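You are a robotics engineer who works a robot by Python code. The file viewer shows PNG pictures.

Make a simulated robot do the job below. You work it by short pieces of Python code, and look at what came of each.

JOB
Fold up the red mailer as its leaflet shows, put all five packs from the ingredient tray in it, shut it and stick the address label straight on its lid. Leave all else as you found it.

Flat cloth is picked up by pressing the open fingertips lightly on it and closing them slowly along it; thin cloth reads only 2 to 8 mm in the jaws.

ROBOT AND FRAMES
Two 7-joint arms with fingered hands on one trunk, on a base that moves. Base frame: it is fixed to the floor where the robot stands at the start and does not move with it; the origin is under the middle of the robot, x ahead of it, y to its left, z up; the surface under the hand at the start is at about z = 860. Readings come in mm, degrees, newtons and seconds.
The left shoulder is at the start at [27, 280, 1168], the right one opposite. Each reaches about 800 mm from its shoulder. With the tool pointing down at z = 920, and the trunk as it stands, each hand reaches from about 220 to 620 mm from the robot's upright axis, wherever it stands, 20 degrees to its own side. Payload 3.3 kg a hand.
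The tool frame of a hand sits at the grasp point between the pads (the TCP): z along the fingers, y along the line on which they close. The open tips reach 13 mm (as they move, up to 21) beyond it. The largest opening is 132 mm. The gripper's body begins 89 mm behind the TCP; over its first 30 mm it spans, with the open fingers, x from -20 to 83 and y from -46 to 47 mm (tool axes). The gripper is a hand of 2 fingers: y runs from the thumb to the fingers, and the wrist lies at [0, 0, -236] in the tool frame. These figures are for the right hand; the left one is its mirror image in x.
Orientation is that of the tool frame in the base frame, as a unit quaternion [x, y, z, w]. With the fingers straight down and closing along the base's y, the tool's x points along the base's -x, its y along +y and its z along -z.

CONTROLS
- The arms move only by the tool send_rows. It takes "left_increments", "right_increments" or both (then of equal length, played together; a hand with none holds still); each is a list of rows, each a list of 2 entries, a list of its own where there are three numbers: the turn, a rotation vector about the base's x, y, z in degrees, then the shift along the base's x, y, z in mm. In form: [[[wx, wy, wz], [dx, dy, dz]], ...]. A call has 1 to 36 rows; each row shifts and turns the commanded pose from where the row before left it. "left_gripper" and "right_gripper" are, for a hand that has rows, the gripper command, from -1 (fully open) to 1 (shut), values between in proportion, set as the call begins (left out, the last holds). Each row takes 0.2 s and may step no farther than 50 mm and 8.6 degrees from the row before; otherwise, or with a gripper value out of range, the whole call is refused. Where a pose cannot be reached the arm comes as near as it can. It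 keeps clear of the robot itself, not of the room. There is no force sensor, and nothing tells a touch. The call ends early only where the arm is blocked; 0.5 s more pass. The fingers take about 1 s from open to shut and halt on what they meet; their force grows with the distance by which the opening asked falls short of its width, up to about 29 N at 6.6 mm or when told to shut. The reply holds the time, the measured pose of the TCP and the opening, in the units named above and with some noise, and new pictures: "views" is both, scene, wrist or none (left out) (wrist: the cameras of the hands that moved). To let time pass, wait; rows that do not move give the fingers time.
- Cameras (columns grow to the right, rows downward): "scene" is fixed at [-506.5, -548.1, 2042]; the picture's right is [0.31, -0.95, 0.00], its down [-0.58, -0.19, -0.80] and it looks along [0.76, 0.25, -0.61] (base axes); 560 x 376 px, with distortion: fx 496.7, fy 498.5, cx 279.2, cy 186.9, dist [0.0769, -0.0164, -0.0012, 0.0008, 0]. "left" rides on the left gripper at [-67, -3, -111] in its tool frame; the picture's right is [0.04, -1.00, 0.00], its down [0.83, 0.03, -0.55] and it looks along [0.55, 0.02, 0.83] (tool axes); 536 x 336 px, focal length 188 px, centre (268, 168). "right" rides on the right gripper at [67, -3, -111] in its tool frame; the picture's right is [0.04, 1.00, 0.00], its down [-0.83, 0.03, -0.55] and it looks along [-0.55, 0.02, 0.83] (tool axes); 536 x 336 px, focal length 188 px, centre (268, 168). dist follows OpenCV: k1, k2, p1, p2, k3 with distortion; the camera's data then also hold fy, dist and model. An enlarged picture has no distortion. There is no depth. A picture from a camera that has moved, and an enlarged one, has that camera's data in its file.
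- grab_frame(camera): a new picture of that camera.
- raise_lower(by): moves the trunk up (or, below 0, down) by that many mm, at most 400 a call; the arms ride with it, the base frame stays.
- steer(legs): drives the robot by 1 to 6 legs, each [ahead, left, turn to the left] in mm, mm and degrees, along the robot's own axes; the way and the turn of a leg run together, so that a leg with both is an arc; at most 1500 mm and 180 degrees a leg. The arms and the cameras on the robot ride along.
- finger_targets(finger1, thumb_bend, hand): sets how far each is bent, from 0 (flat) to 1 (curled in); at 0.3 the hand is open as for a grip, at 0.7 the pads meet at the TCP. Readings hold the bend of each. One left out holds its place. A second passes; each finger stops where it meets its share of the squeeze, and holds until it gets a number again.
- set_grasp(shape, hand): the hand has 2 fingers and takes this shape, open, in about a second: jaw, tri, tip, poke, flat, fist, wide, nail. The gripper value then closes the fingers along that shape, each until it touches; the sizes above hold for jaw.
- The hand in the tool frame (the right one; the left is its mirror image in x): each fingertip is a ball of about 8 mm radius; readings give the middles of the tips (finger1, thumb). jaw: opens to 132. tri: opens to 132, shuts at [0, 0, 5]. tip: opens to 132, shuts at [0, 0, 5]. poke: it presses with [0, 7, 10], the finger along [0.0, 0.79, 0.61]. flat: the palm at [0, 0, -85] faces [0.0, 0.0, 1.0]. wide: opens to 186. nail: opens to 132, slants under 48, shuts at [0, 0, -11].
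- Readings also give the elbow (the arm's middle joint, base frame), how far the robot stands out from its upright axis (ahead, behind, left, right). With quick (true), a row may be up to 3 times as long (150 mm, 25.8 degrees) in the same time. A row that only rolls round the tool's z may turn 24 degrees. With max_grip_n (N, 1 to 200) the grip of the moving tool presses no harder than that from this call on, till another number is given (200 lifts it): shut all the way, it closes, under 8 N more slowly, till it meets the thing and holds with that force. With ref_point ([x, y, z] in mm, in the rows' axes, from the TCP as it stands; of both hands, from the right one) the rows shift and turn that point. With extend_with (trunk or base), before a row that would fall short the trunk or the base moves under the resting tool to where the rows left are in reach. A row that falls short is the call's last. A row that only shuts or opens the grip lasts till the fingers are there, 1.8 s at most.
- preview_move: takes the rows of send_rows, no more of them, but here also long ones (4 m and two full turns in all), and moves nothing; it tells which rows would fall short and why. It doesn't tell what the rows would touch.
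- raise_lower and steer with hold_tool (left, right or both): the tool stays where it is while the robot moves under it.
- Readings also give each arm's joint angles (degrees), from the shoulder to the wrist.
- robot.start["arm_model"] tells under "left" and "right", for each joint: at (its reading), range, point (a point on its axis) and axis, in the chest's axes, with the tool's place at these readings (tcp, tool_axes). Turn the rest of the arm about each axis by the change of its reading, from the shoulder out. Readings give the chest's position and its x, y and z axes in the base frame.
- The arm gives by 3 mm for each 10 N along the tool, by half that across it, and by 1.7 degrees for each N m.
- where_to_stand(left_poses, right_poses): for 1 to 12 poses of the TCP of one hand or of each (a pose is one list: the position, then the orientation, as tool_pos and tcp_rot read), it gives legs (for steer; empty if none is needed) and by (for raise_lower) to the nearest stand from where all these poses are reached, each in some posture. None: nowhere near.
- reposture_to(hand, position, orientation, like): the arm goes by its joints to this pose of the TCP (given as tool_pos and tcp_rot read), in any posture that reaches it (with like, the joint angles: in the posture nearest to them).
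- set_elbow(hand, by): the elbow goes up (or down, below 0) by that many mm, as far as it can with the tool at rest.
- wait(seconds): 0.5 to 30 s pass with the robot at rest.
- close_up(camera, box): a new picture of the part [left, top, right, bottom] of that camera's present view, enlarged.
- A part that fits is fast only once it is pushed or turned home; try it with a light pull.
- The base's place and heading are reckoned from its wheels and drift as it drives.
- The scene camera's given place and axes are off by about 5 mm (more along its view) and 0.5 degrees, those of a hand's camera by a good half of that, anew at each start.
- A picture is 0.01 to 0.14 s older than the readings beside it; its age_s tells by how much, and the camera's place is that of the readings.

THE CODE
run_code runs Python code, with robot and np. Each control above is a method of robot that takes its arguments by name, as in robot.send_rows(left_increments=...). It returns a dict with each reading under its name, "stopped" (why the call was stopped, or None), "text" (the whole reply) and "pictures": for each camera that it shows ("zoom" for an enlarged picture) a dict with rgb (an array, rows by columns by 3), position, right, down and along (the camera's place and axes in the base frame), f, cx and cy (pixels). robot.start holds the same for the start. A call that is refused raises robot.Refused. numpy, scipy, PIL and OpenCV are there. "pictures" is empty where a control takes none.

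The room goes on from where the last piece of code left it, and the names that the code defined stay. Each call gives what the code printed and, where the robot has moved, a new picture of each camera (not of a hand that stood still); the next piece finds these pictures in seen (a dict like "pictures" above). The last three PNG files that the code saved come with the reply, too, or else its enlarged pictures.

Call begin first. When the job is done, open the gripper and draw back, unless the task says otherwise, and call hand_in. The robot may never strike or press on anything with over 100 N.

Request:
begin()

```text
The code runs in /workdir/runs/start0.
t: 0.0
left_tool_pos: [406.8, 46.0, 1105.2]
left_tcp_rot: [0.0, 1.0, 0.001, -0.001]
left_width: 131.9
left_shape: jaw
left_bend: [0.3, 0.3]
left_fingertips: [[0.1, 74.1, 4.1], [-1.0, -74.7, 4.7]]
left_joint angles: [144.4, -14.9, -129.5, 64.4, -64.9, 67.8, -104.0]
left_elbow: [206.6, 182.3, 1373.7]
right_tool_pos: [421.3, -379.2, 1071.9]
right_tcp_rot: [0.0, 1.0, 0.0, -0.001]
right_width: 132.1
right_shape: jaw
right_bend: [0.3, 0.3]
right_fingertips: [[0.0, 73.8, 4.8], [0.1, -73.8, 5.2]]
right_joint angles: [135.0, -11.6, 116.0, 80.0, 83.8, 43.8, 119.1]
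right_elbow: [244.0, -245.6, 1358.4]
trunk travel left (down, up): [-450.0, 311.0]
robot x, y, heading: [-2.5, 0.7, -0.2]
stands out: [498.0, 280.0, 342.0, 463.0]
chest position: [11.1, -1.0, 1167.1]
chest axes: [[0.9993, 0.0, -0.0373], [0.0, 1.0, 0.0012], [0.0373, -0.0012, 0.9993]]
at 0 s; pictures: scene, right, left
```

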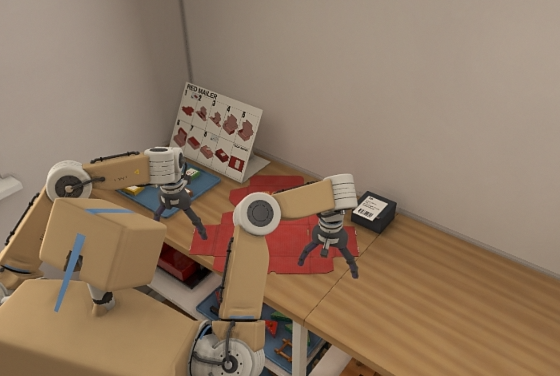

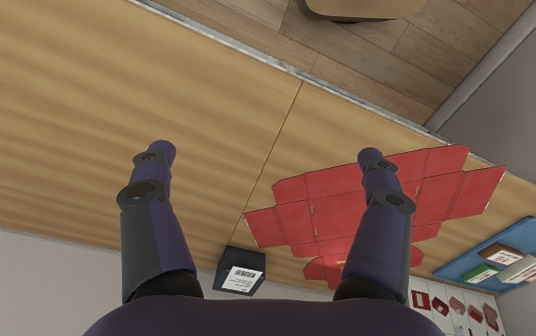

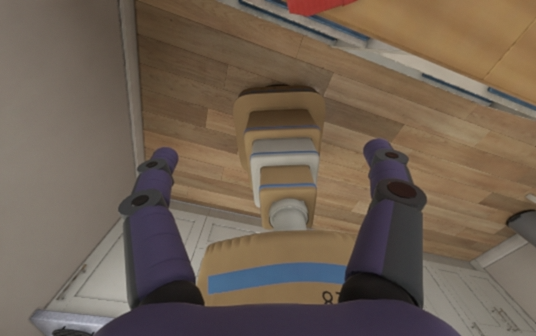

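```python
import numpy as np
from PIL import Image
print(robot.start.keys())
print(robot.start['arm_model'])
for k,v in robot.start['pictures'].items():
    print(k,{a:b for a,b in v.items() if a!='rgb'})
r=robot.close_up(camera='scene',box=[160,75,280,185])
Image.fromarray(r['pictures']['zoom']['rgb']).save('a.png')
print(r['text'], r['pictures']['zoom']['rgb'].shape)
r=robot.close_up(camera='scene',box=[110,130,410,330])
Image.fromarray(r['pictures']['zoom']['rgb']).save('b.png')
```

```text
dict_keys(['stopped', 'text', 't', 'left_tool_pos', 'left_tcp_rot', 'left_width', 'left_shape', 'left_bend', 'left_fingertips', 'left_joint angles', 'left_elbow', 'right_tool_pos', 'right_tcp_rot', 'right_width', 'right_shape', 'right_bend', 'right_fingertips', 'right_joint angles', 'right_elbow', 'trunk travel left (down, up)', 'robot x, y, heading', 'stands out', 'chest position', 'chest axes', 'pictures', 'arm_model'])
{'left': {'at': [144.41, -14.86, -129.48, 64.43, -64.9, 67.76, -103.98], 'range': [[-66.0, 170.0], [-23.0, 147.0], [-147.0, 147.0], [2.0, 144.0], [-84.0, 84.0], [-115.0, 115.0], [-172.0, 172.0]], 'point': [[15.4, 215.6, 0.6], [15.4, 281.6, 0.5], [64.3, 259.3, 69.4], [189.7, 186.1, 215.2], [319.0, 33.4, 214.7], [383.6, 49.3, 190.5], [385.8, 49.2, 135.5]], 'axis': [[0.0, -1.0, 0.0012], [-0.8155, 0.0007, 0.5788], [-0.5594, 0.2556, -0.7885], [0.7239, 0.6141, -0.3145], [-0.3303, -0.0917, -0.9394], [-0.2414, 0.9704, -0.0099], [-0.0396, 0.0003, 0.9992]], 'slides': [False, False, False, False, False, False, False], 'tcp': [393.0, 49.2, -45.7], 'tool_axes': [[-0.9992, 0.0, -0.0396], [0.0, 1.0, -0.0003], [0.0396, -0.0003, -0.9992]]}, 'right': {'at': [135.04, -11.62, 116.01, 80.04, 83.76, 43.76, 119.06], 'range': [[-66.0, 170.0], [-23.0, 147.0], [-147.0, 147.0], [2.0, 144.0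], [-84.0, 84.0], [-115.0, 115.0], [-172.0, 172.0]], 'point': [[15.4, -212.8, 1.1], [15.4, -278.8, 1.2], [75.6, -261.1, 61.9], [228.6, -244.9, 198.7], [354.9, -399.7, 207.8], [399.6, -376.0, 158.4], [401.8, -376.0, 103.5]], 'axis': [[0.0, -1.0, 0.0012], [0.7103, -0.0009, -0.7039], [0.6895, 0.2022, 0.6955], [0.5762, 0.4287, -0.6958], [0.6032, 0.3515, 0.716], [-0.4855, 0.874, -0.02], [0.0399, -0.0007, -0.9992]], 'slides': [False, False, False, False, False, False, False], 'tcp': [409.1, -376.1, -77.7], 'tool_axes': [[-0.9992, -0.0003, -0.0399], [-0.0002, 1.0, -0.0007], [0.0399, -0.0007, -0.9992]]}}
scene {'position': array([-506.5, -548.1, 2042. ]), 'right': array([ 0.3119, -0.9501,  0.    ]), 'down': array([-0.5751, -0.1888, -0.796 ]), 'along': array([ 0.7563,  0.2483, -0.6053]), 'f': 496.7, 'cx': 279.2, 'cy': 186.9, 'fy': 498.5, 'dist': array([ 0.0769, -0.0164, -0.0012,  0.0008,  0.    ]), 'model': 'radial', 'age_s': 0.112}
right {'position': array([ 355.6, -380.6, 1182.4]), 'right': array([-4.050e-02,  9.992e-01,  8.000e-04]), 'down': array([0.8327, 0.0333, 0.5528]), 'along': array([ 0.5522,  0.023 , -0.8333]), 'f': 188.2, 'cx': 268.0, 'cy': 168.0, 'age_s': 0.022}
left {'position': array([ 476.2,   45.9, 1216.1]), 'right': array([-0.0409, -0.9992, -0.0028]), 'down': array([-0.8321,  0.0326,  0.5537]), 'along': array([-0.5531,  0.025 , -0.8327]), 'f': 188.2, 'cx': 268.0, 'cy': 168.0, 'age_s': 0.034}
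3.44 times; it has an f, cx and cy of its own (375, 560, 3)
at 0 s; pictures: a.png, b.png
```

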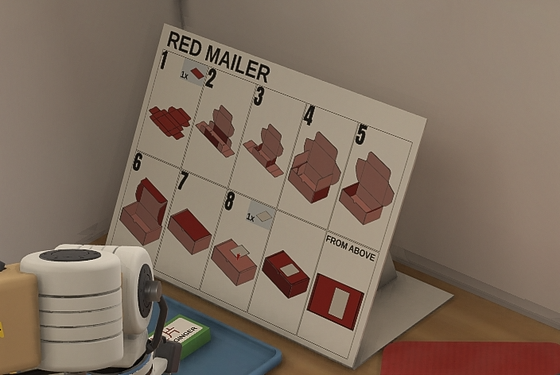

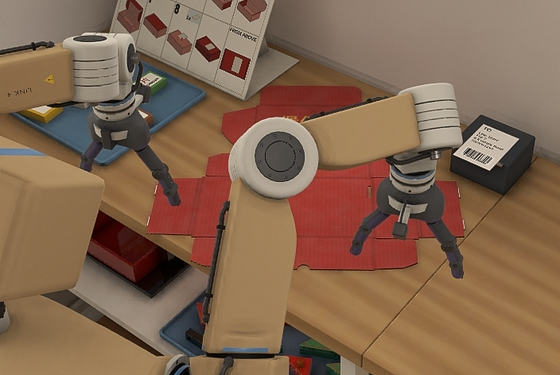

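```python
def zoom(cam,box,name,up=2):
    r=robot.close_up(camera=cam,box=box)
    p=r['pictures']['zoom']
    im=Image.fromarray(p['rgb'])
    im.resize((im.width*up,im.height*up),Image.LANCZOS).save(name)
    return p
zoom('scene',[175,85,235,130],'a.png')
zoom('scene',[205,105,265,150],'b.png')
zoom('scene',[168,120,258,180],'c.png')
```

```text
at 0 s; pictures: a.png, b.png, c.png
```

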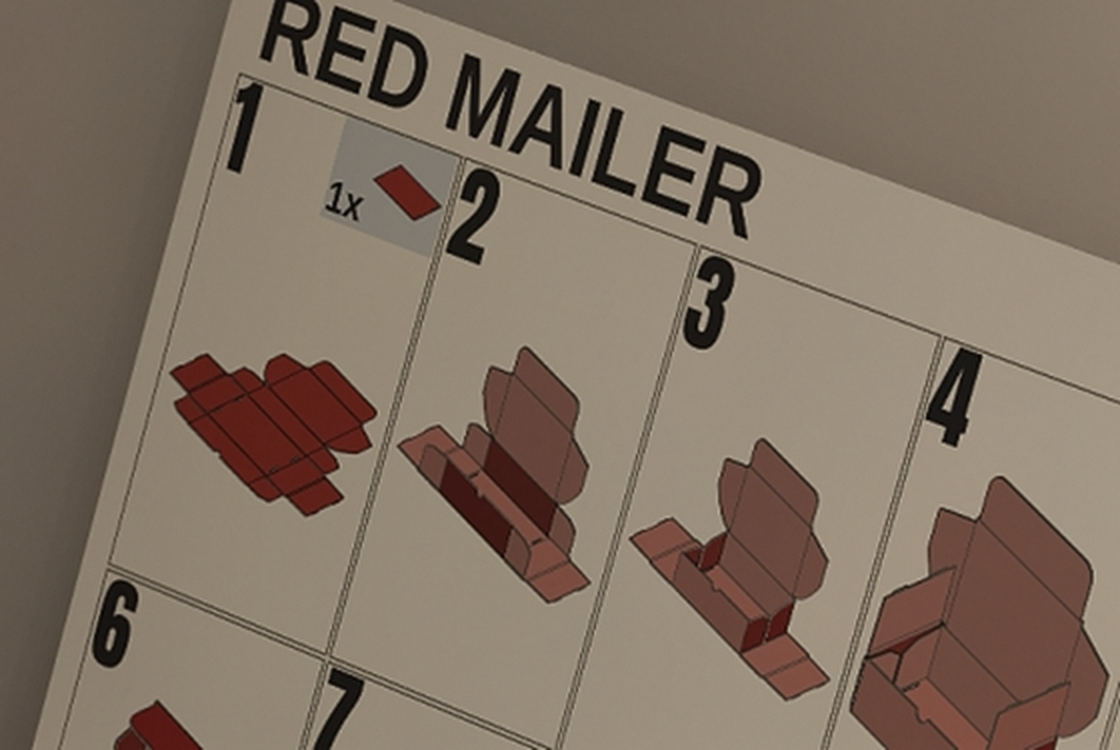

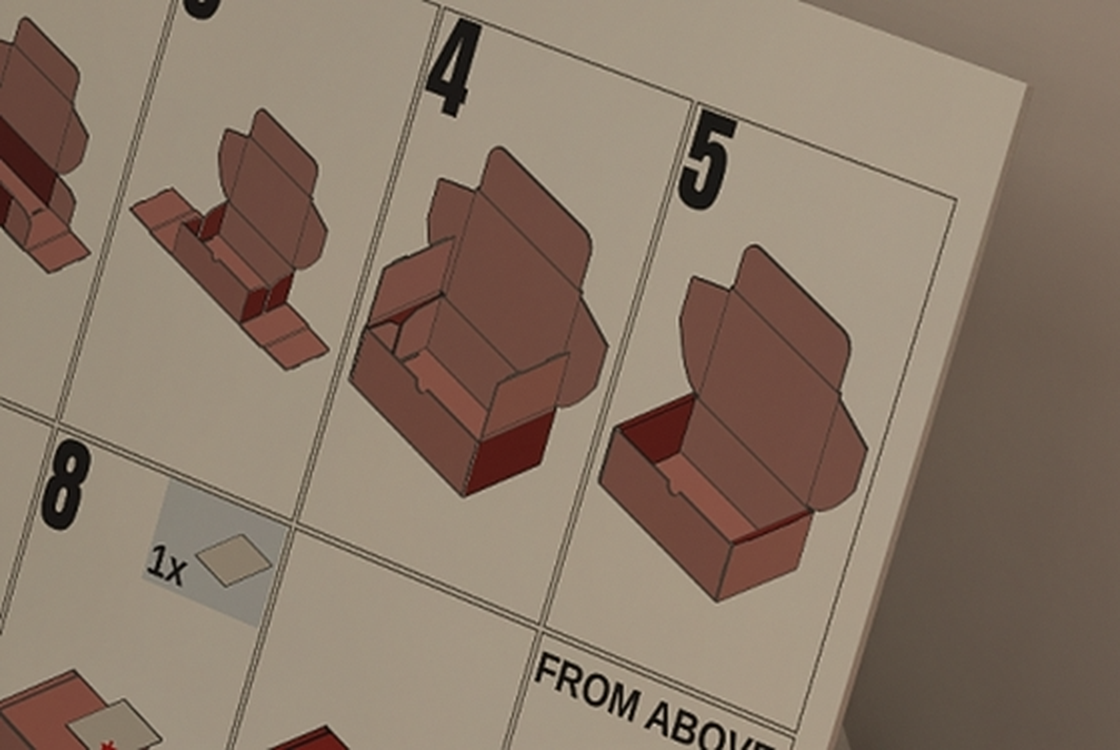

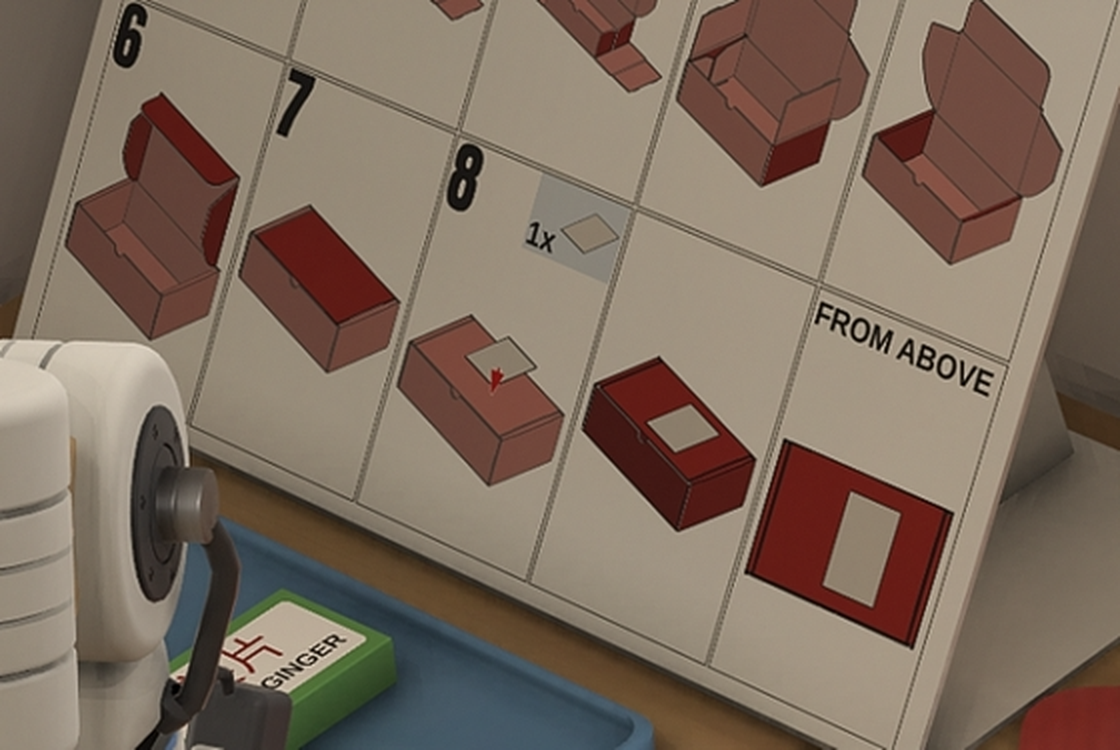

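```python
import cv2, time
from scipy.spatial.transform import Rotation as Rot
np.set_printoptions(precision=1,suppress=True,linewidth=160)
def ray(p,uv):
    uv=np.array(uv,float)
    fy=p.get('fy',p['f'])
    if 'dist' in p and p['dist'] is not None:
        K=np.array([[p['f'],0,p['cx']],[0,fy,p['cy']],[0,0,1]])
        x,y=cv2.undistortPoints(uv.reshape(1,1,2),K,np.array(p['dist'])).ravel()
    else:
        x=(uv[0]-p['cx'])/p['f'];y=(uv[1]-p['cy'])/fy
    d=np.array(p['along'])+x*np.array(p['right'])+y*np.array(p['down'])
    return np.array(p['position'],float),d/np.linalg.norm(d)
def bp(p,uv,z=860):
    o,d=ray(p,uv); return o+d*(z-o[2])/d[2]
def proj(p,X):
    X=np.atleast_2d(np.array(X,float))-p['position']
    c=np.stack([X@p['right'],X@p['down'],X@p['along']],1)
    fy=p.get('fy',p['f'])
    if 'dist' in p and p['dist'] is not None:
        K=np.array([[p['f'],0,p['cx']],[0,fy,p['cy']],[0,0,1]])
        return cv2.projectPoints(c,np.zeros(3),np.zeros(3),K,np.array(p['dist']))[0].reshape(-1,2)
    return np.stack([p['cx']+p['f']*c[:,0]/c[:,2],p['cy']+fy*c[:,1]/c[:,2]],1)
def tri(obs):
    A=np.zeros((3,3));b=np.zeros(3)
    for p,uv in obs:
        o,d=ray(p,uv);M=np.eye(3)-np.outer(d,d);A+=M;b+=M@o
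    X=np.linalg.solve(A,b)
    return X,[np.linalg.norm(np.cross(X-ray(p,uv)[0],ray(p,uv)[1])) for p,uv in obs]
S=robot.start['pictures']
for n,us,ur in [('corner near R',(334,270),(272,186)),('label',(373,207),(240,280)),('table seam',(305,320),(302,81)),('side R near',(360,255),(243,213)),('front L',(191,253),(506,167))]:
    print(n,tri([(S['scene'],us),(S['right'],ur)]),bp(S['scene'],us),bp(S['right'],ur))
for uv in [(160,120),(250,190),(160,220),(120,190),(430,87)]:
    print(uv,bp(S['scene'],uv))
for uv in [(150,5),(302,81),(430,135),(500,168)]:
    print(uv,bp(S['right'],uv))
```

```text
corner near R (array([ 674.7, -356.8,  788.1]), [np.float64(0.264282928101963), np.float64(0.2642829281020239)]) [ 607.1 -368.   860. ] [ 616.3 -361.   860. ]
label (array([ 879.5, -436.6,  929.2]), [np.float64(3.941962963480053), np.float64(3.9419629634802487)]) [ 962.1 -433.4  860. ] [1029.1 -448.2  860. ]
table seam (array([ 405.9, -325. ,  839.5]), [np.float64(3.5923385297297457), np.float64(3.5923385297297745)]) [ 390.  -332.4  860. ] [ 403.  -324.9  860. ]
side R near (array([ 730.5, -431.5,  832.6]), [np.float64(1.776719848271887), np.float64(1.776719848271881)]) [ 700.  -434.5  860. ] [ 703.5 -427.4  860. ]
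front L (array([539.8, 106. , 861.5]), [np.float64(6.033909501154821), np.float64(6.0339095011550725)]) [533.2 103.2 860. ] [547.3 116.  860. ]
(160, 120) [1289.8  636.6  860. ]
(250, 190) [915.9  38.7 860. ]
(160, 220) [649.8 283.5 860. ]
(120, 190) [758.9 516.2 860. ]
(430, 87) [2039.1 -547.1  860. ]
(150, 5) [ 320.3 -535.9  860. ]
(302, 81) [ 403.  -324.9  860. ]
(430, 135) [484.4 -76.3 860. ]
(500, 168) [550.2 105.4 860. ]
at 0 s; pictures: none, as the robot has not moved
```

```python
ST={'r':robot.start}
def upd(r):
    ST['r']=r
    if r.get('stopped'): print('STOPPED:',r['stopped'])
    return r
def pose(h):
    r=ST['r']; return np.array(r[h+'_tool_pos'],float),Rot.from_quat(r[h+'_tcp_rot'])
def show():
    r=ST['r']
    for h in('left','right'):
        if h+'_tool_pos' in r:
            print(h,np.array(r[h+'_tool_pos']),r[h+'_tcp_rot'],'w',r[h+'_width'],'J',r[h+'_joint angles'],'elb',r[h+'_elbow'])
    print('t',r['t'],'base',r['robot x, y, heading'],'chest',r['chest position'],'out',r['stands out'],r['trunk travel left (down, up)'])
r=upd(robot.steer(legs=[[0,0,-19],[40,60,0]]))
print(r['text'])
```

```text
t: 2.7
left_tool_pos: [455.5, -45.1, 1105.3]
left_tcp_rot: [0.165, 0.986, 0.002, -0.001]
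left_width: 131.9
left_shape: jaw
left_bend: [0.3, 0.3]
left_fingertips: [[0.1, 74.1, 4.1], [-1.0, -74.7, 4.7]]
left_joint angles: [144.5, -15.0, -129.7, 64.3, -64.9, 68.0, -104.1]
left_elbow: [316.9, 149.0, 1376.7]
right_tool_pos: [330.8, -450.6, 1071.8]
right_tcp_rot: [0.166, 0.986, 0.003, -0.001]
right_width: 132.1
right_shape: jaw
right_bend: [0.3, 0.3]
right_fingertips: [[0.0, 73.8, 4.8], [0.1, -73.8, 5.2]]
right_joint angles: [135.1, -11.6, 116.0, 80.0, 83.8, 43.8, 119.1]
right_elbow: [211.5, -270.7, 1361.4]
trunk travel left (down, up): [-450.0, 311.0]
robot x, y, heading: [59.0, 46.5, -18.9]
stands out: [498.0, 311.0, 342.0, 463.0]
chest position: [68.2, 40.4, 1167.6]
chest axes: [[0.9447, -0.3259, -0.037], [0.3262, 0.9453, 0.0014], [0.0346, -0.0134, 0.9993]]
at 3 s; pictures: scene, right, left
```

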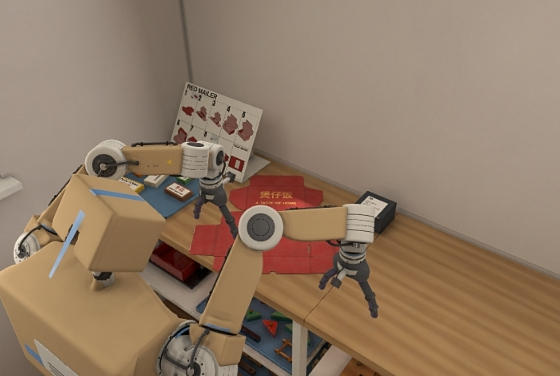

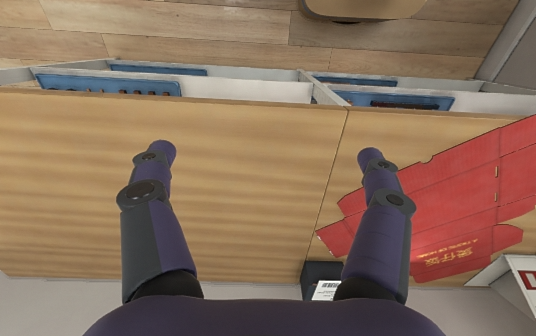

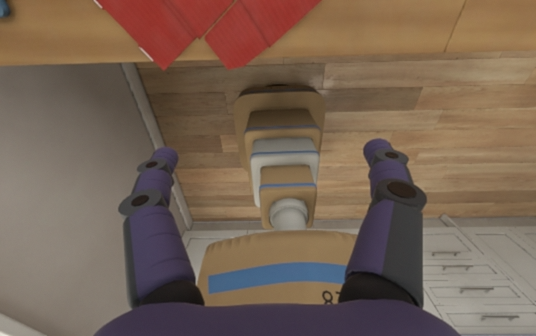

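```python
CMD={}
def sync(h=None):
    for k in (['left','right'] if h is None else [h]): CMD[k]=pose(k)
sync()
def Rz(a): return Rot.from_euler('z',a,degrees=True)
def RV(ax,a):
    ax=np.array(ax,float); return Rot.from_rotvec(ax/np.linalg.norm(ax)*np.radians(a))
DOWN=Rot.from_quat([0,1,0,0])
def frame(z,y=None,x=None):
    z=np.array(z,float);z/=np.linalg.norm(z)
    if y is not None:
        y=np.array(y,float);y=y-z*(y@z);y/=np.linalg.norm(y);x=np.cross(y,z)
    else:
        x=np.array(x,float);x=x-z*(x@z);x/=np.linalg.norm(x);y=np.cross(z,x)
    return Rot.from_matrix(np.stack([x,y,z],1))
def mkrows(start,wps,step=30,astep=7):
    # wps: list of dict hand->(p,R); returns dict hand->rows
    hs=list(start.keys()); cur=dict(start); rows={h:[] for h in hs}
    for w in wps:
        n=1
        st=w.get('step',step)
        tg={}
        for h in hs:
            p,R=w.get(h,(None,None))
            p=cur[h][0] if p is None else np.array(p,float)
            R=cur[h][1] if R is None else R
            tg[h]=(p,R)
            n=max(n,int(np.ceil(np.linalg.norm(p-cur[h][0])/st-1e-6)),int(np.ceil(np.degrees((R*cur[h][1].inv()).magnitude())/astep-1e-6)))
        for h in hs:
            p,R=tg[h]
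            rv=np.degrees((R*cur[h][1].inv()).as_rotvec())/n; dp=(p-cur[h][0])/n
            rows[h]+=[[rv.tolist(),dp.tolist()] for _ in range(n)]
            cur[h]=(p,R)
    return rows,cur
def go(wps,step=30,astep=7,lg=None,rg=None,views=None,quiet=False,**kw):
    if isinstance(wps,dict): wps=[wps]
    hs=[h for h in('left','right') if any(h in w for w in wps)]
    rows,cur=mkrows({h:CMD[h] for h in hs},wps,step,astep)
    n=len(rows[hs[0]])
    for i in range(0,n,36):
        a={h+'_increments':rows[h][i:i+36] for h in hs}
        if lg is not None: a['left_gripper']=lg
        if rg is not None: a['right_gripper']=rg
        if views and i+36>=n: a['views']=views
        r=upd(robot.send_rows(**a,**kw))
        if r['stopped']:
            print(r['text'][:600]); 
            for h in hs: sync(h)
            return r
    for h in hs:
        CMD[h]=cur[h]
        p,R=pose(h); e=p-cur[h][0]; ea=np.degrees((R*cur[h][1].inv()).magnitude())
        if not quiet or np.linalg.norm(e)>3: print(h,'at',p,'err',e,'ang %.1f'%ea,'w',r[h+'_width'],'J',np.round(r[h+'_joint angles']))
    return r
def mv(h,p=None,R=None,g=None,**kw):
    return go({h:(p,R)},**({'lg':g} if h=='left' else {'rg':g}),**kw)
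def pv(wps,step=45,astep=8):
    if isinstance(wps,dict): wps=[wps]
    hs=[h for h in('left','right') if any(h in w for w in wps)]
    rows,cur=mkrows({h:CMD[h] for h in hs},wps,1e4,179)
    r=robot.preview_move(**{h+'_increments':rows[h] for h in hs})
    print(r['text']); return r
def save(p,name,up=2):
    im=Image.fromarray(p['rgb'] if isinstance(p,dict) else p)
    im.resize((int(im.width*up),int(im.height*up)),Image.LANCZOS).save(name)
def grab(c): return robot.grab_frame(camera=c)['pictures'][c]
# camera looking straight down: tilt the tool
Rr=Rz(10)*RV([0,1,0],25)*DOWN
print(Rr.as_matrix())
pv({'right':([520,-230,1130],Rr)})
```

```text
[[-0.9 -0.2 -0.4]
 [-0.2  1.  -0.1]
 [ 0.4  0.  -0.9]]
right hand would fall short: row 1 (row 1: joint 3, 5 at its end (1 is at the shoulder); short by 224.0 mm and 28.0 degrees; no clear posture reaches the last pose from here; it does with the base 200.0 mm ahead and 0.0 to the left; with extend_with the robot looks for a place from which the rows are in reach)
right fingertips at the last pose, as now bent (base frame): [[505.0, -157.0, 1127.0], [531.0, -302.0, 1127.0]]
at 3 s; pictures: scene
```

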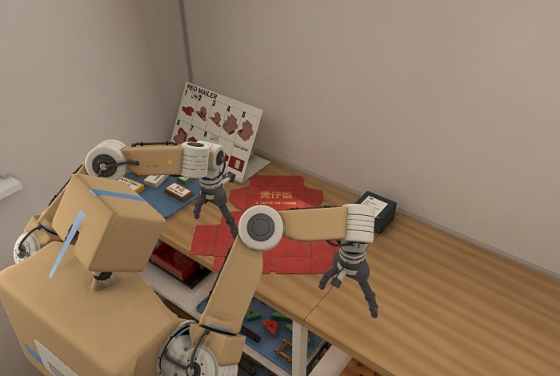

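```python
AM=robot.start['arm_model']
def chest(r=None):
    r=r or ST['r']; return np.array(r['chest position'],float),np.array(r['chest axes'],float).T
def rodr(a,t):
    K=np.array([[0,-a[2],a[1]],[a[2],0,-a[0]],[-a[1],a[0],0]]);return np.eye(3)+np.sin(t)*K+(1-np.cos(t))*K@K
AMn={h:dict(at=np.array(AM[h]['at']),rng=np.array(AM[h]['range']),pt=np.array(AM[h]['point']),ax=np.array(AM[h]['axis'])/np.linalg.norm(AM[h]['axis'],axis=1)[:,None],tcp=np.array(AM[h]['tcp']),R=Rot.from_matrix(np.array(AM[h]['tool_axes']).T).as_matrix()) for h in AM}
def fkc(h,q):
    m=AMn[h];R=np.eye(3);t=np.zeros(3);P=[];A=[]
    for i in range(7):
        P.append(R@m['pt'][i]+t);A.append(R@m['ax'][i])
        Ri=rodr(m['ax'][i],np.radians(q[i]-m['at'][i]));ti=m['pt'][i]-Ri@m['pt'][i]
        t=R@ti+t;R=R@Ri
    return R@m['tcp']+t,R@m['R'],np.array(P),np.array(A)
def fk(h,q,ch=None):
    c,C=ch or chest();p,R,P,A=fkc(h,q)
    return c+C@p,C@R,P@C.T+c,A@C.T
for h in AM:
    p,R,P,A=fk(h,ST['r'][h+'_joint angles']);print(p,pose(h)[0],np.degrees((Rot.from_matrix(R)*pose(h)[1].inv()).magnitude()))
    p,R,P,A=fkc(h,np.zeros(7));print(p,R,P,A,sep='\n')
```

```text
[ 454.   -40.3 1107.9] [ 455.5  -45.1 1105.3] 0.29805302395261085
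[  18.5  280.7 -795.9]
[[-0.  1.  0.]
 [ 1.  0. -0.]
 [-0.  0. -1.]]
[[  15.4  215.6    0.6]
 [  15.4  281.6    0.5]
 [  15.7  281.5  -86.8]
 [  44.8  281.3 -290.6]
 [  17.3  281.  -488.8]
 [  17.5  280.9 -559.5]
 [  17.7  280.9 -614.6]]
[[ 0. -1.  0.]
 [ 1.  0.  0.]
 [-0.  0.  1.]
 [ 0. -1.  0.]
 [ 1.  0.  0.]
 [ 0. -1.  0.]
 [-0.  0.  1.]]
[ 329.3 -447.5 1074.8] [ 330.8 -450.6 1071.8] 0.4733189000545075
[  18.6 -279.8 -795. ]
[[-0.  1.  0.]
 [ 1.  0. -0.]
 [-0.  0. -1.]]
[[  15.4 -212.8    1.1]
 [  15.4 -278.8    1.2]
 [  15.7 -278.9  -86.1]
 [  44.9 -279.  -289.9]
 [  17.4 -279.3 -488. ]
 [  17.7 -279.4 -558.7]
 [  17.9 -279.5 -613.7]]
[[ 0. -1.  0.]
 [-1. -0. -0.]
 [ 0. -0. -1.]
 [ 0. -1.  0.]
 [-1. -0. -0.]
 [ 0. -1.  0.]
 [ 0. -0. -1.]]
at 3 s; pictures: none, as the robot has not moved
```

```python
from scipy.optimize import least_squares
def ik(h,p,R,q0=None,ch=None,margin=3,w0=0.02):
    c,C=ch or chest();pc=C.T@(np.array(p,float)-c);Rc=C.T@R.as_matrix()
    lo=AMn[h]['rng'][:,0]+margin;hi=AMn[h]['rng'][:,1]-margin
    q0=np.clip(np.array(ST['r'][h+'_joint angles'] if q0 is None else q0,float),lo+1e-3,hi-1e-3)
    def f(q):
        a,b,P,A=fkc(h,q)
        return np.r_[a-pc,300*Rot.from_matrix(b@Rc.T).as_rotvec(),w0*(q-q0)]
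    def J(q):
        a,b,P,A=fkc(h,q)
        return np.vstack([np.radians(1)*np.cross(A,a-P).T,np.radians(1)*300*A.T,w0*np.eye(7)])
    s=least_squares(f,q0,J,bounds=(lo,hi),max_nfev=60)
    return s.x,np.linalg.norm(s.fun[:6])
rs=np.random.RandomState(0)
def marg(h,q):
    g=AMn[h]['rng'];return np.minimum(q-g[:,0],g[:,1]-q).min()
def iks(h,p,R,n=20,ch=None,pr=True):
    out=[];g=AMn[h]['rng']
    for i in range(n):
        q,e=ik(h,p,R,rs.uniform(g[:,0],g[:,1]),ch,w0=0.005)
        if e<1.5: out.append((marg(h,q),q,fk(h,q,ch)[2][3]))
    out.sort(key=lambda a:-a[0])
    if pr:
        for m,q,e in out[:6]: print('  m%.0f'%m,np.round(q),'elbow',np.round(e))
        if not out: print('  none')
    return out
for a in(0,10,20):
    print(a);iks('right',[500,-230,1080],Rz(0)*RV([0,1,0],a)*DOWN)
print('left');iks('left',[500,100,1080],Rz(180)*DOWN)
r=upd(robot.steer(legs=[[120,0,0]]));sync();show()
```

```text
0
  none
10
  none
20
  none
left
  m11 [ 143.   14. -124.   90.  -73.   49.   87.] elbow [ 374.  283. 1381.]
  m7 [ 141.   15. -121.   89.  -77.   47.   85.] elbow [ 380.  284. 1375.]
  m3 [ 139.   15. -117.   87.  -81.   45.   84.] elbow [ 387.  284. 1368.]
left [ 569.   -80.6 1105.3] [0.164, 0.986, 0.001, -0.001] w 131.9 J [144.4, -15.1, -129.8, 64.2, -64.8, 68.1, -104.2] elb [424.8, 114.5, 1376.1]
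right [ 445.4 -487.8 1071.1] [0.163, 0.987, 0.002, -0.001] w 132.1 J [135.0, -11.5, 116.2, 79.8, 83.8, 43.9, 119.3] elb [323.4, -311.4, 1357.0]
t 4.6 base [167.8, 7.7, -18.8] chest [179.0, 1.5, 1166.1] out [499.0, 300.0, 342.0, 463.0] [-450.0, 311.0]
at 5 s; pictures: scene, right, left
```

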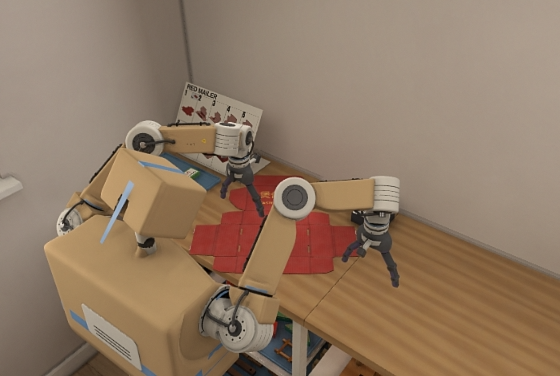

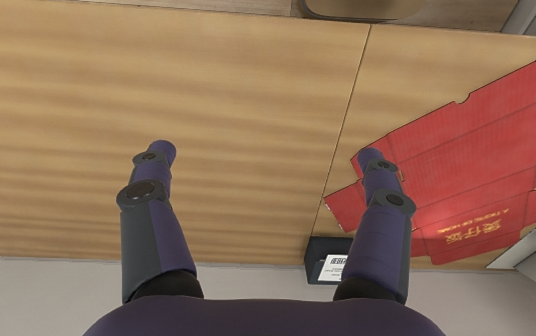

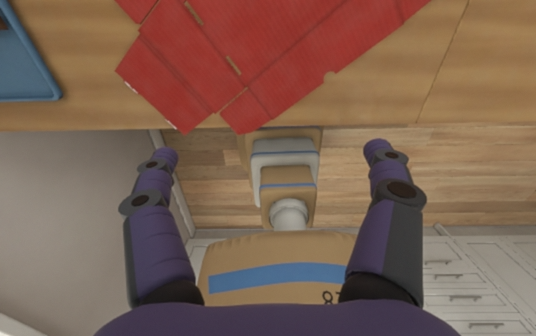

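```python
r=upd(robot.raise_lower(by=250));sync();show()
for a in(0,15,30):
    print(a);iks('right',[560,-230,1080],Rz(0)*RV([0,1,0],a)*DOWN)
print('left');iks('left',[600,100,1080],Rz(180)*DOWN)
```

```text
left [ 568.6  -81.1 1355.7] [0.163, 0.987, 0.001, 0.0] w 131.9 J [147.1, -14.8, -139.8, 70.4, -37.2, 71.8, -84.6] elb [409.7, 123.8, 1636.9]
right [ 445.2 -488.3 1321.4] [0.163, 0.987, 0.002, 0.0] w 132.1 J [132.9, -10.3, 117.5, 77.3, 83.8, 44.6, 121.1] elb [317.0, -309.9, 1605.2]
t 8.2 base [167.4, 7.8, -18.8] chest [172.7, 2.9, 1416.7] out [499.0, 301.0, 342.0, 463.0] [-700.0, 61.0]
0
  m9 [  94.   -2. -109.   60.  -75.   13.   44.] elbow [ 384. -323. 1429.]
  m3 [  90.   -2. -101.   56.  -81.    7.   40.] elbow [ 384. -324. 1414.]
15
  m3 [  65.  -18.    9.   23.  -52. -112.  -41.] elbow [ 375. -268. 1327.]
  m3 [  65.  -18.    9.   23.  -52. -112.  -41.] elbow [ 375. -268. 1327.]
  m3 [ 75. -16.   2.   5. -53. -99. -39.] elbow [ 386. -279. 1371.]
  m3 [ 75. -16.   2.   5. -53. -99. -39.] elbow [ 386. -279. 1371.]
30
  none
left
  m19 [ 104.   27. -119.  103.  -65.    7.   94.] elbow [ 566.  282. 1467.]
  m17 [ 110.   23. -130.  105.  -55.   10.   97.] elbow [ 561.  269. 1493.]
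  m15 [ 101.   28. -114.  103.  -69.    5.   92.] elbow [ 568.  287. 1455.]
  m12 [  98.   29. -111.  102.  -72.    4.   91.] elbow [ 568.  289. 1446.]
  m3 [  91.   30. -100.  101.  -81.   -1.   89.] elbow [ 569.  295. 1418.]
  m3 [  91.   30. -100.  101.  -81.   -1.   89.] elbow [ 569.  295. 1418.]
at 8 s; pictures: scene, right, left
```

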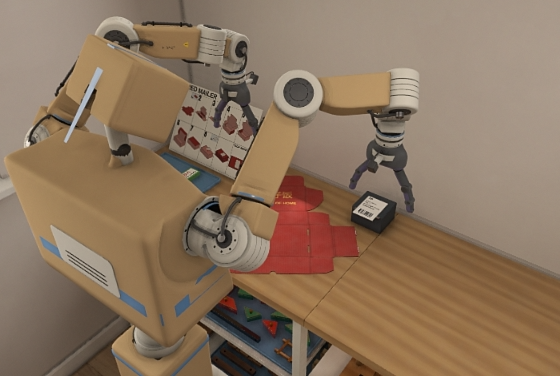

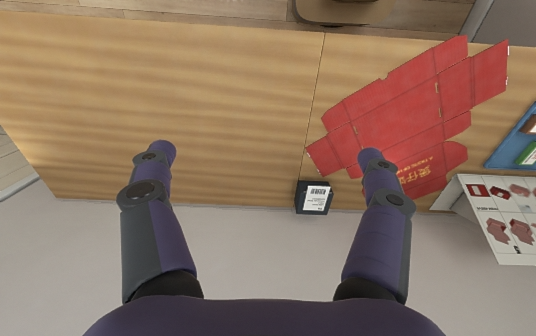

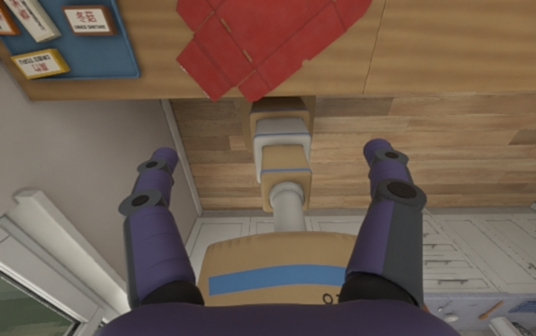

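```python
from PIL import ImageDraw
def ortho(p,xr,yr,z=861,s=2,grid=50,name=None,marks=None,F=None):
    # image up = +x, left = +y ; F=(origin,angle) optional local frame
    xs=np.arange(xr[1],xr[0],-1/s);ys=np.arange(yr[1],yr[0],-1/s)
    X,Y=np.meshgrid(xs,ys,indexing='ij');P=np.stack([X.ravel(),Y.ravel(),np.full(X.size,float(z))],1)
    if F is not None:
        P=Rz(F[1]).apply(P)+np.array([F[0][0],F[0][1],0])
    uv=proj(p,P).astype(np.float32).reshape(X.shape+(2,))
    im=cv2.remap(p['rgb'],uv[...,0],uv[...,1],cv2.INTER_CUBIC)
    im=Image.fromarray(im);d=ImageDraw.Draw(im,'RGBA')
    if grid:
        for x in np.arange(np.ceil(xr[0]/grid)*grid,xr[1],grid):
            v=(xr[1]-x)*s;d.line([(0,v),(im.width,v)],fill=(0,255,255,70));d.text((2,v),'%d'%x,fill=(255,255,255))
        for y in np.arange(np.ceil(yr[0]/grid)*grid,yr[1],grid):
            u=(yr[1]-y)*s;d.line([(u,0),(u,im.height)],fill=(0,255,255,70));d.text((u,2),'%d'%y,fill=(255,255,255))
    for m in marks or []:
        u=(yr[1]-m[1])*s;v=(xr[1]-m[0])*s;d.ellipse([u-3,v-3,u+3,v+3],outline=(0,255,0))
    if name: im.save(name)
    return im
pl=grab('left');pr_=grab('right')
ortho(pr_,(400,1050),(-600,450),s=1.2,name='a.png')
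r=mv('left',[700,-30,1290],Rz(-19)*RV([0,1,0],-15)*DOWN,views='wrist')
ortho(r['pictures']['left'],(400,1050),(-600,450),s=1.2,name='b.png')
```

```text
left at [ 701.7  -30.4 1289.2] err [ 1.7 -0.4 -0.8] ang 0.4 w 131.9 J [ 131.    0. -131.   72.  -58.   37. -108.]
at 10 s; pictures: scene, left, a.png, b.png
```

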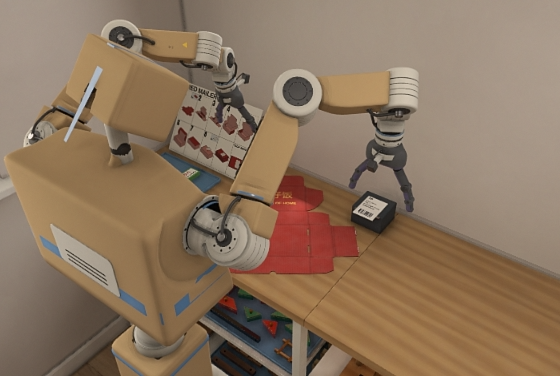

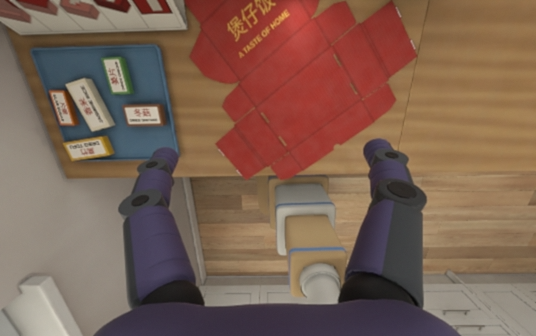

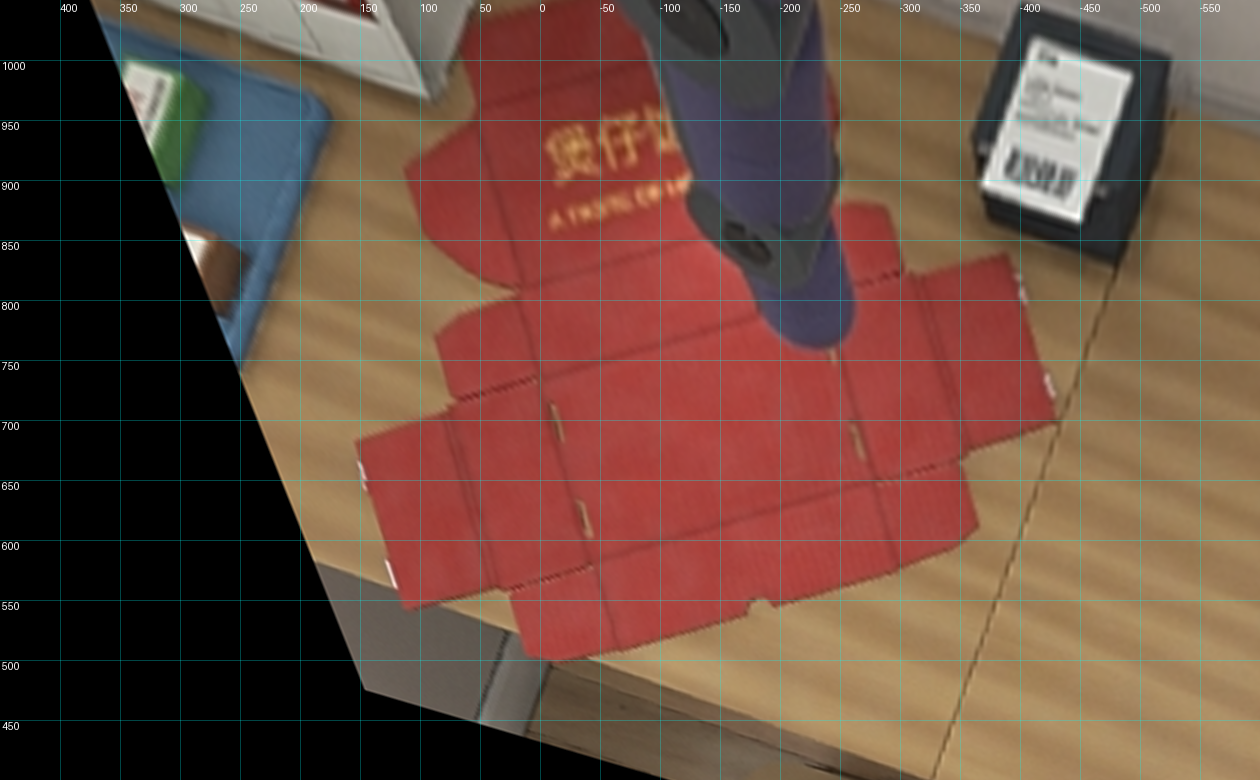

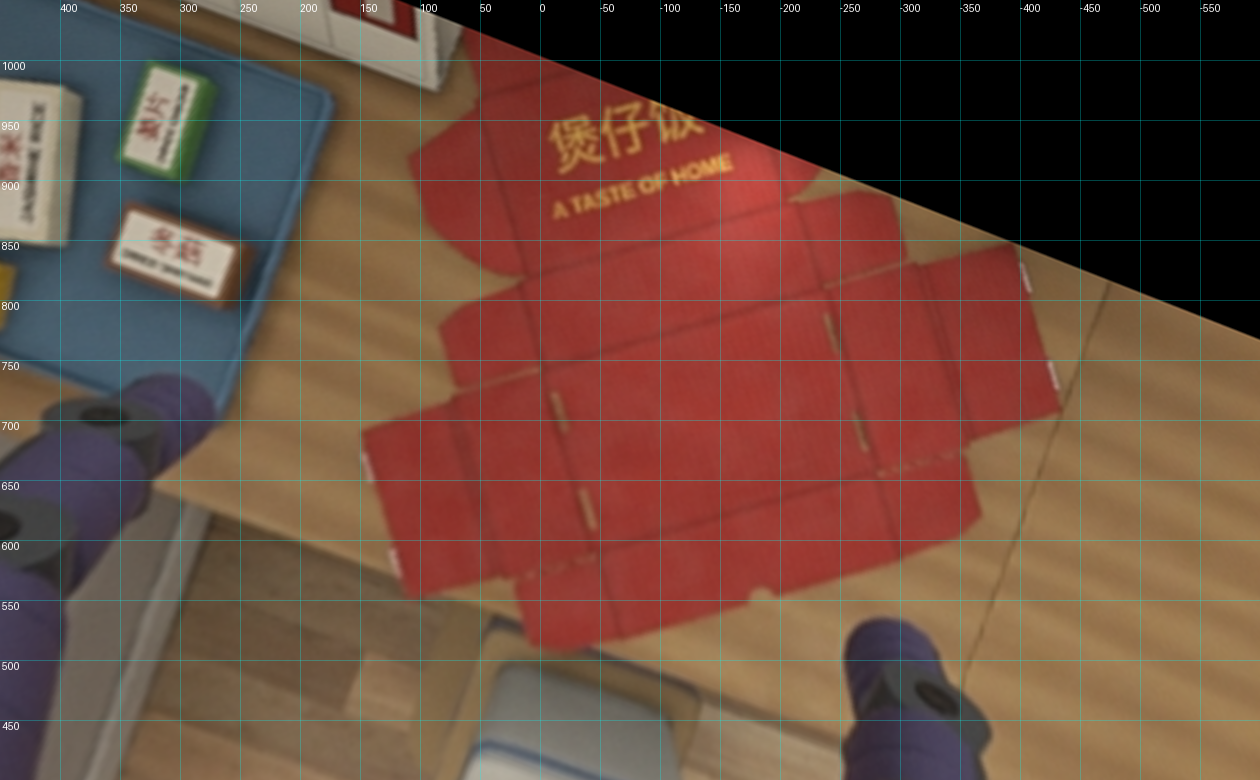

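```python
def cu(c,box): return robot.close_up(camera=c,box=[int(b) for b in box])['pictures']['zoom']
def mosaic(cam,xr,yr,z=861,s=2,grid=50,name=None,F=None,nx=2,ny=2,p0=None,marks=None):
    p0=p0 or grab(cam)
    xs=np.arange(xr[1],xr[0],-1/s);ys=np.arange(yr[1],yr[0],-1/s)
    X,Y=np.meshgrid(xs,ys,indexing='ij');P=np.stack([X.ravel(),Y.ravel(),np.full(X.size,float(z))],1)
    if F is not None: P=Rz(F[1]).apply(P)+np.array([F[0][0],F[0][1],0])
    uv=proj(p0,P);H,W=p0['rgb'].shape[:2]
    u0,v0=np.maximum(uv.min(0),0);u1,v1=np.minimum(uv.max(0),[W,H])
    out=np.zeros(X.shape+(3,),np.uint8)
    for i in range(nx):
        for j in range(ny):
            b=[u0+(u1-u0)*i/nx-3,v0+(v1-v0)*j/ny-3,u0+(u1-u0)*(i+1)/nx+3,v0+(v1-v0)*(j+1)/ny+3]
            b=[max(b[0],0),max(b[1],0),min(b[2],W),min(b[3],H)]
            p=cu(cam,b);w=proj(p,P).astype(np.float32).reshape(X.shape+(2,))
            h_,w_=p['rgb'].shape[:2]
            m=(w[...,0]>1)&(w[...,0]<w_-2)&(w[...,1]>1)&(w[...,1]<h_-2)
            out[m]=cv2.remap(p['rgb'],w[...,0],w[...,1],cv2.INTER_CUBIC)[m]
    im=Image.fromarray(out);d=ImageDraw.Draw(im,'RGBA')
    if grid:
        for x in np.arange(np.ceil(xr[0]/grid)*grid,xr[1],grid):
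            v=(xr[1]-x)*s;d.line([(0,v),(im.width,v)],fill=(0,255,255,60));d.text((2,v),'%d'%x,fill=(255,255,255))
        for y in np.arange(np.ceil(yr[0]/grid)*grid,yr[1],grid):
            u=(yr[1]-y)*s;d.line([(u,0),(u,im.height)],fill=(0,255,255,60));d.text((u,2),'%d'%y,fill=(255,255,255))
    for m in marks or []:
        u=(yr[1]-m[1])*s;v=(xr[1]-m[0])*s;d.ellipse([u-3,v-3,u+3,v+3],outline=(0,255,0))
    if name: im.save(name)
    return im
r=mv('left',[800,-100,1230],Rz(-10)*RV([0,1,0],-28)*DOWN,views='wrist')
FM=((698,-141),16)
mosaic('left',(-200,420),(-330,330),F=FM,name='a.png',nx=3,ny=3)
```

```text
left at [ 784.8  -89.1 1240. ] err [-15.2  10.9  10. ] ang 2.5 w 131.9 J [ 112.  -15. -137.   39.  -57.   30. -109.]
at 12 s; pictures: scene, left, a.png
```

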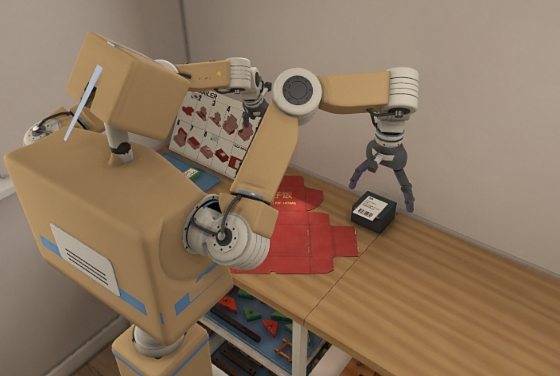

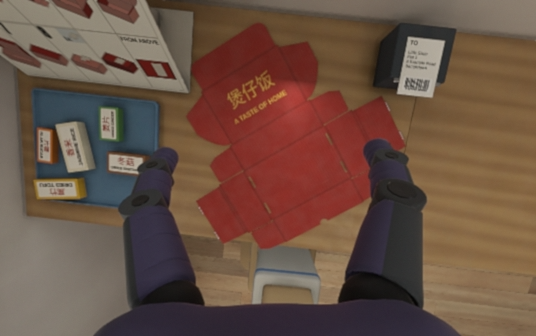

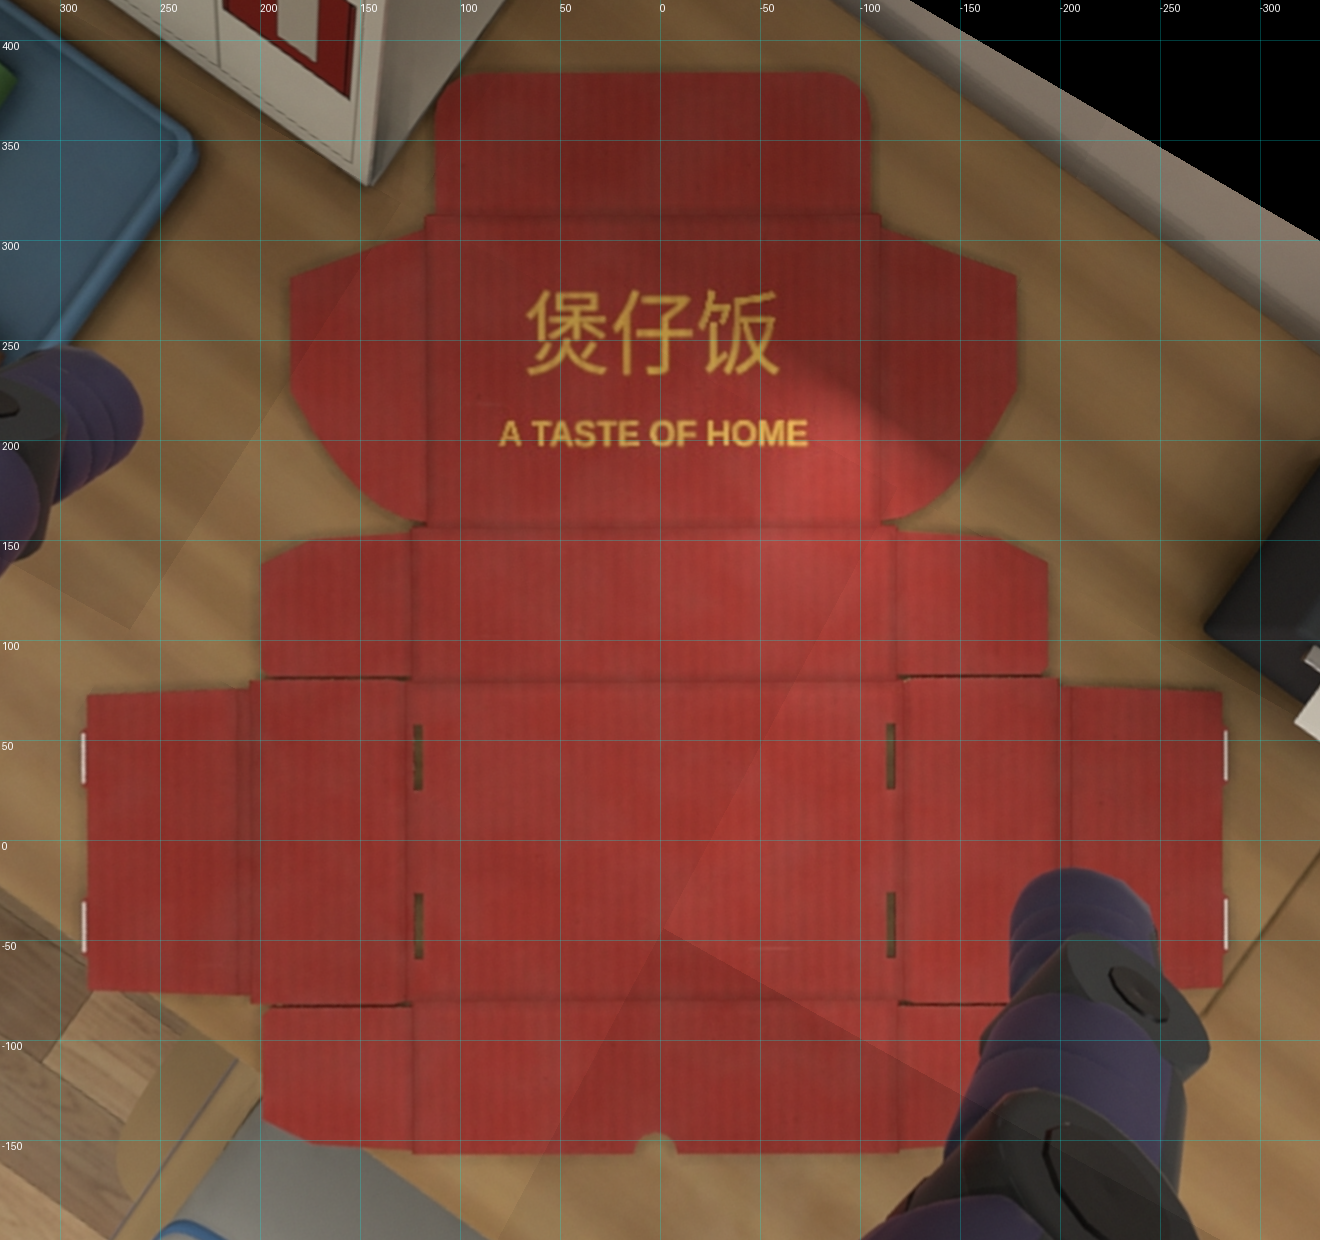

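```python
sync()
pl=grab('left');pr_=grab('right')
ortho(pl,(-60,60),(-500,600),z=860,s=1.2,grid=20,F=((487*np.cos(np.radians(18.9)),-487*np.sin(np.radians(18.9))),-18.9),name='a.png')
ortho(pr_,(-60,60),(-800,300),z=860,s=1.2,grid=20,F=((487*np.cos(np.radians(18.9)),-487*np.sin(np.radians(18.9))),-18.9),name='b.png')
WA=-18.9;RW=Rz(WA);OW=RW.apply([487,100,860])
def W(p): return OW+RW.apply(np.array(p,float))
def Wi(p): return RW.inv().apply(np.array(p,float)-OW)
print(Wi(chest()[0]))
C0=chest()[1]
def chW(x,y,z): return (W([x,y,z]),C0)
t0=time.time()
for cz in(400,480,560):
    print('chest z',cz)
    for x in(0,80,160,240):
        row=[]
        for y in(100,0,-100,-200):
            best=-1
            for q0 in([90,10,-110,80,-60,10,40],[60,10,0,40,0,-90,0],[90,40,-80,90,-70,0,0]):
                q,e=ik('right',W([x,y,10]),RW*DOWN,q0,chW(-325,0,cz),w0=0.005)
                if e<1.5: best=max(best,marg('right',q))
            row.append(int(best))
        print(x,row)
print(time.time()-t0)
```

```text
[-324.2  -41.2  561. ]
chest z 400
0 [-1, 9, 12, 15]
80 [-1, -1, 13, 15]
160 [-1, -1, 8, 17]
240 [-1, -1, -1, -1]
chest z 480
0 [-1, 7, 18, 22]
80 [-1, 3, 20, 23]
160 [-1, -1, 10, 21]
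240 [-1, -1, -1, -1]
chest z 560
0 [-1, 8, 24, 29]
80 [-1, -1, 15, 28]
160 [-1, -1, -1, -1]
240 [-1, -1, -1, -1]
2.404230833053589
at 12 s; pictures: a.png, b.png
```

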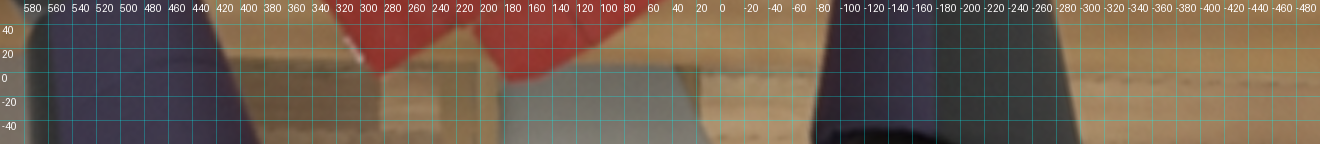

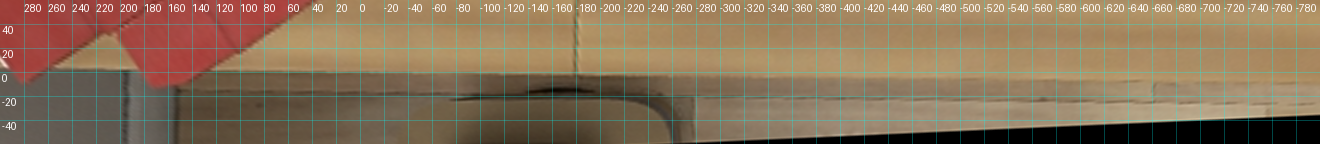

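```python
WA=-19.6;RW=Rz(WA);OW=Rz(-18.9).apply([490,100,860])
r=mv('right',W([-90,-420,330]),RW*Rz(60)*RV([0,1,0],10)*DOWN,views='wrist')
save(r['pictures']['right'],'a.png')
for cam,uv in[('left',(280,86)),('left',(280,93))]:
    for z in(0,100,200,300): print(z,bp(S[cam],uv,z))
print(tri([(S['left'],(280,86)),(S['right'],(365,23))]))
```

```text
right at [ 359.5 -456.4 1257.8] err [ 89.2 -26.8  67.8] ang 31.3 w 132.1 J [144. -20. 132. 116.  46.  40.  58.]
0 [257.5 -14.    0. ]
100 [275.5  -9.1 100. ]
200 [293.5  -4.2 200. ]
300 [311.5   0.8 300. ]
0 [217.5 -13.8   0. ]
100 [238.8  -8.9 100. ]
200 [260.1  -4.  200. ]
300 [281.3   0.9 300. ]
(array([286.5,   0.3, 237.6]), [np.float64(13.845292399202089), np.float64(13.845292399201941)])
at 15 s; pictures: scene, right, a.png
```

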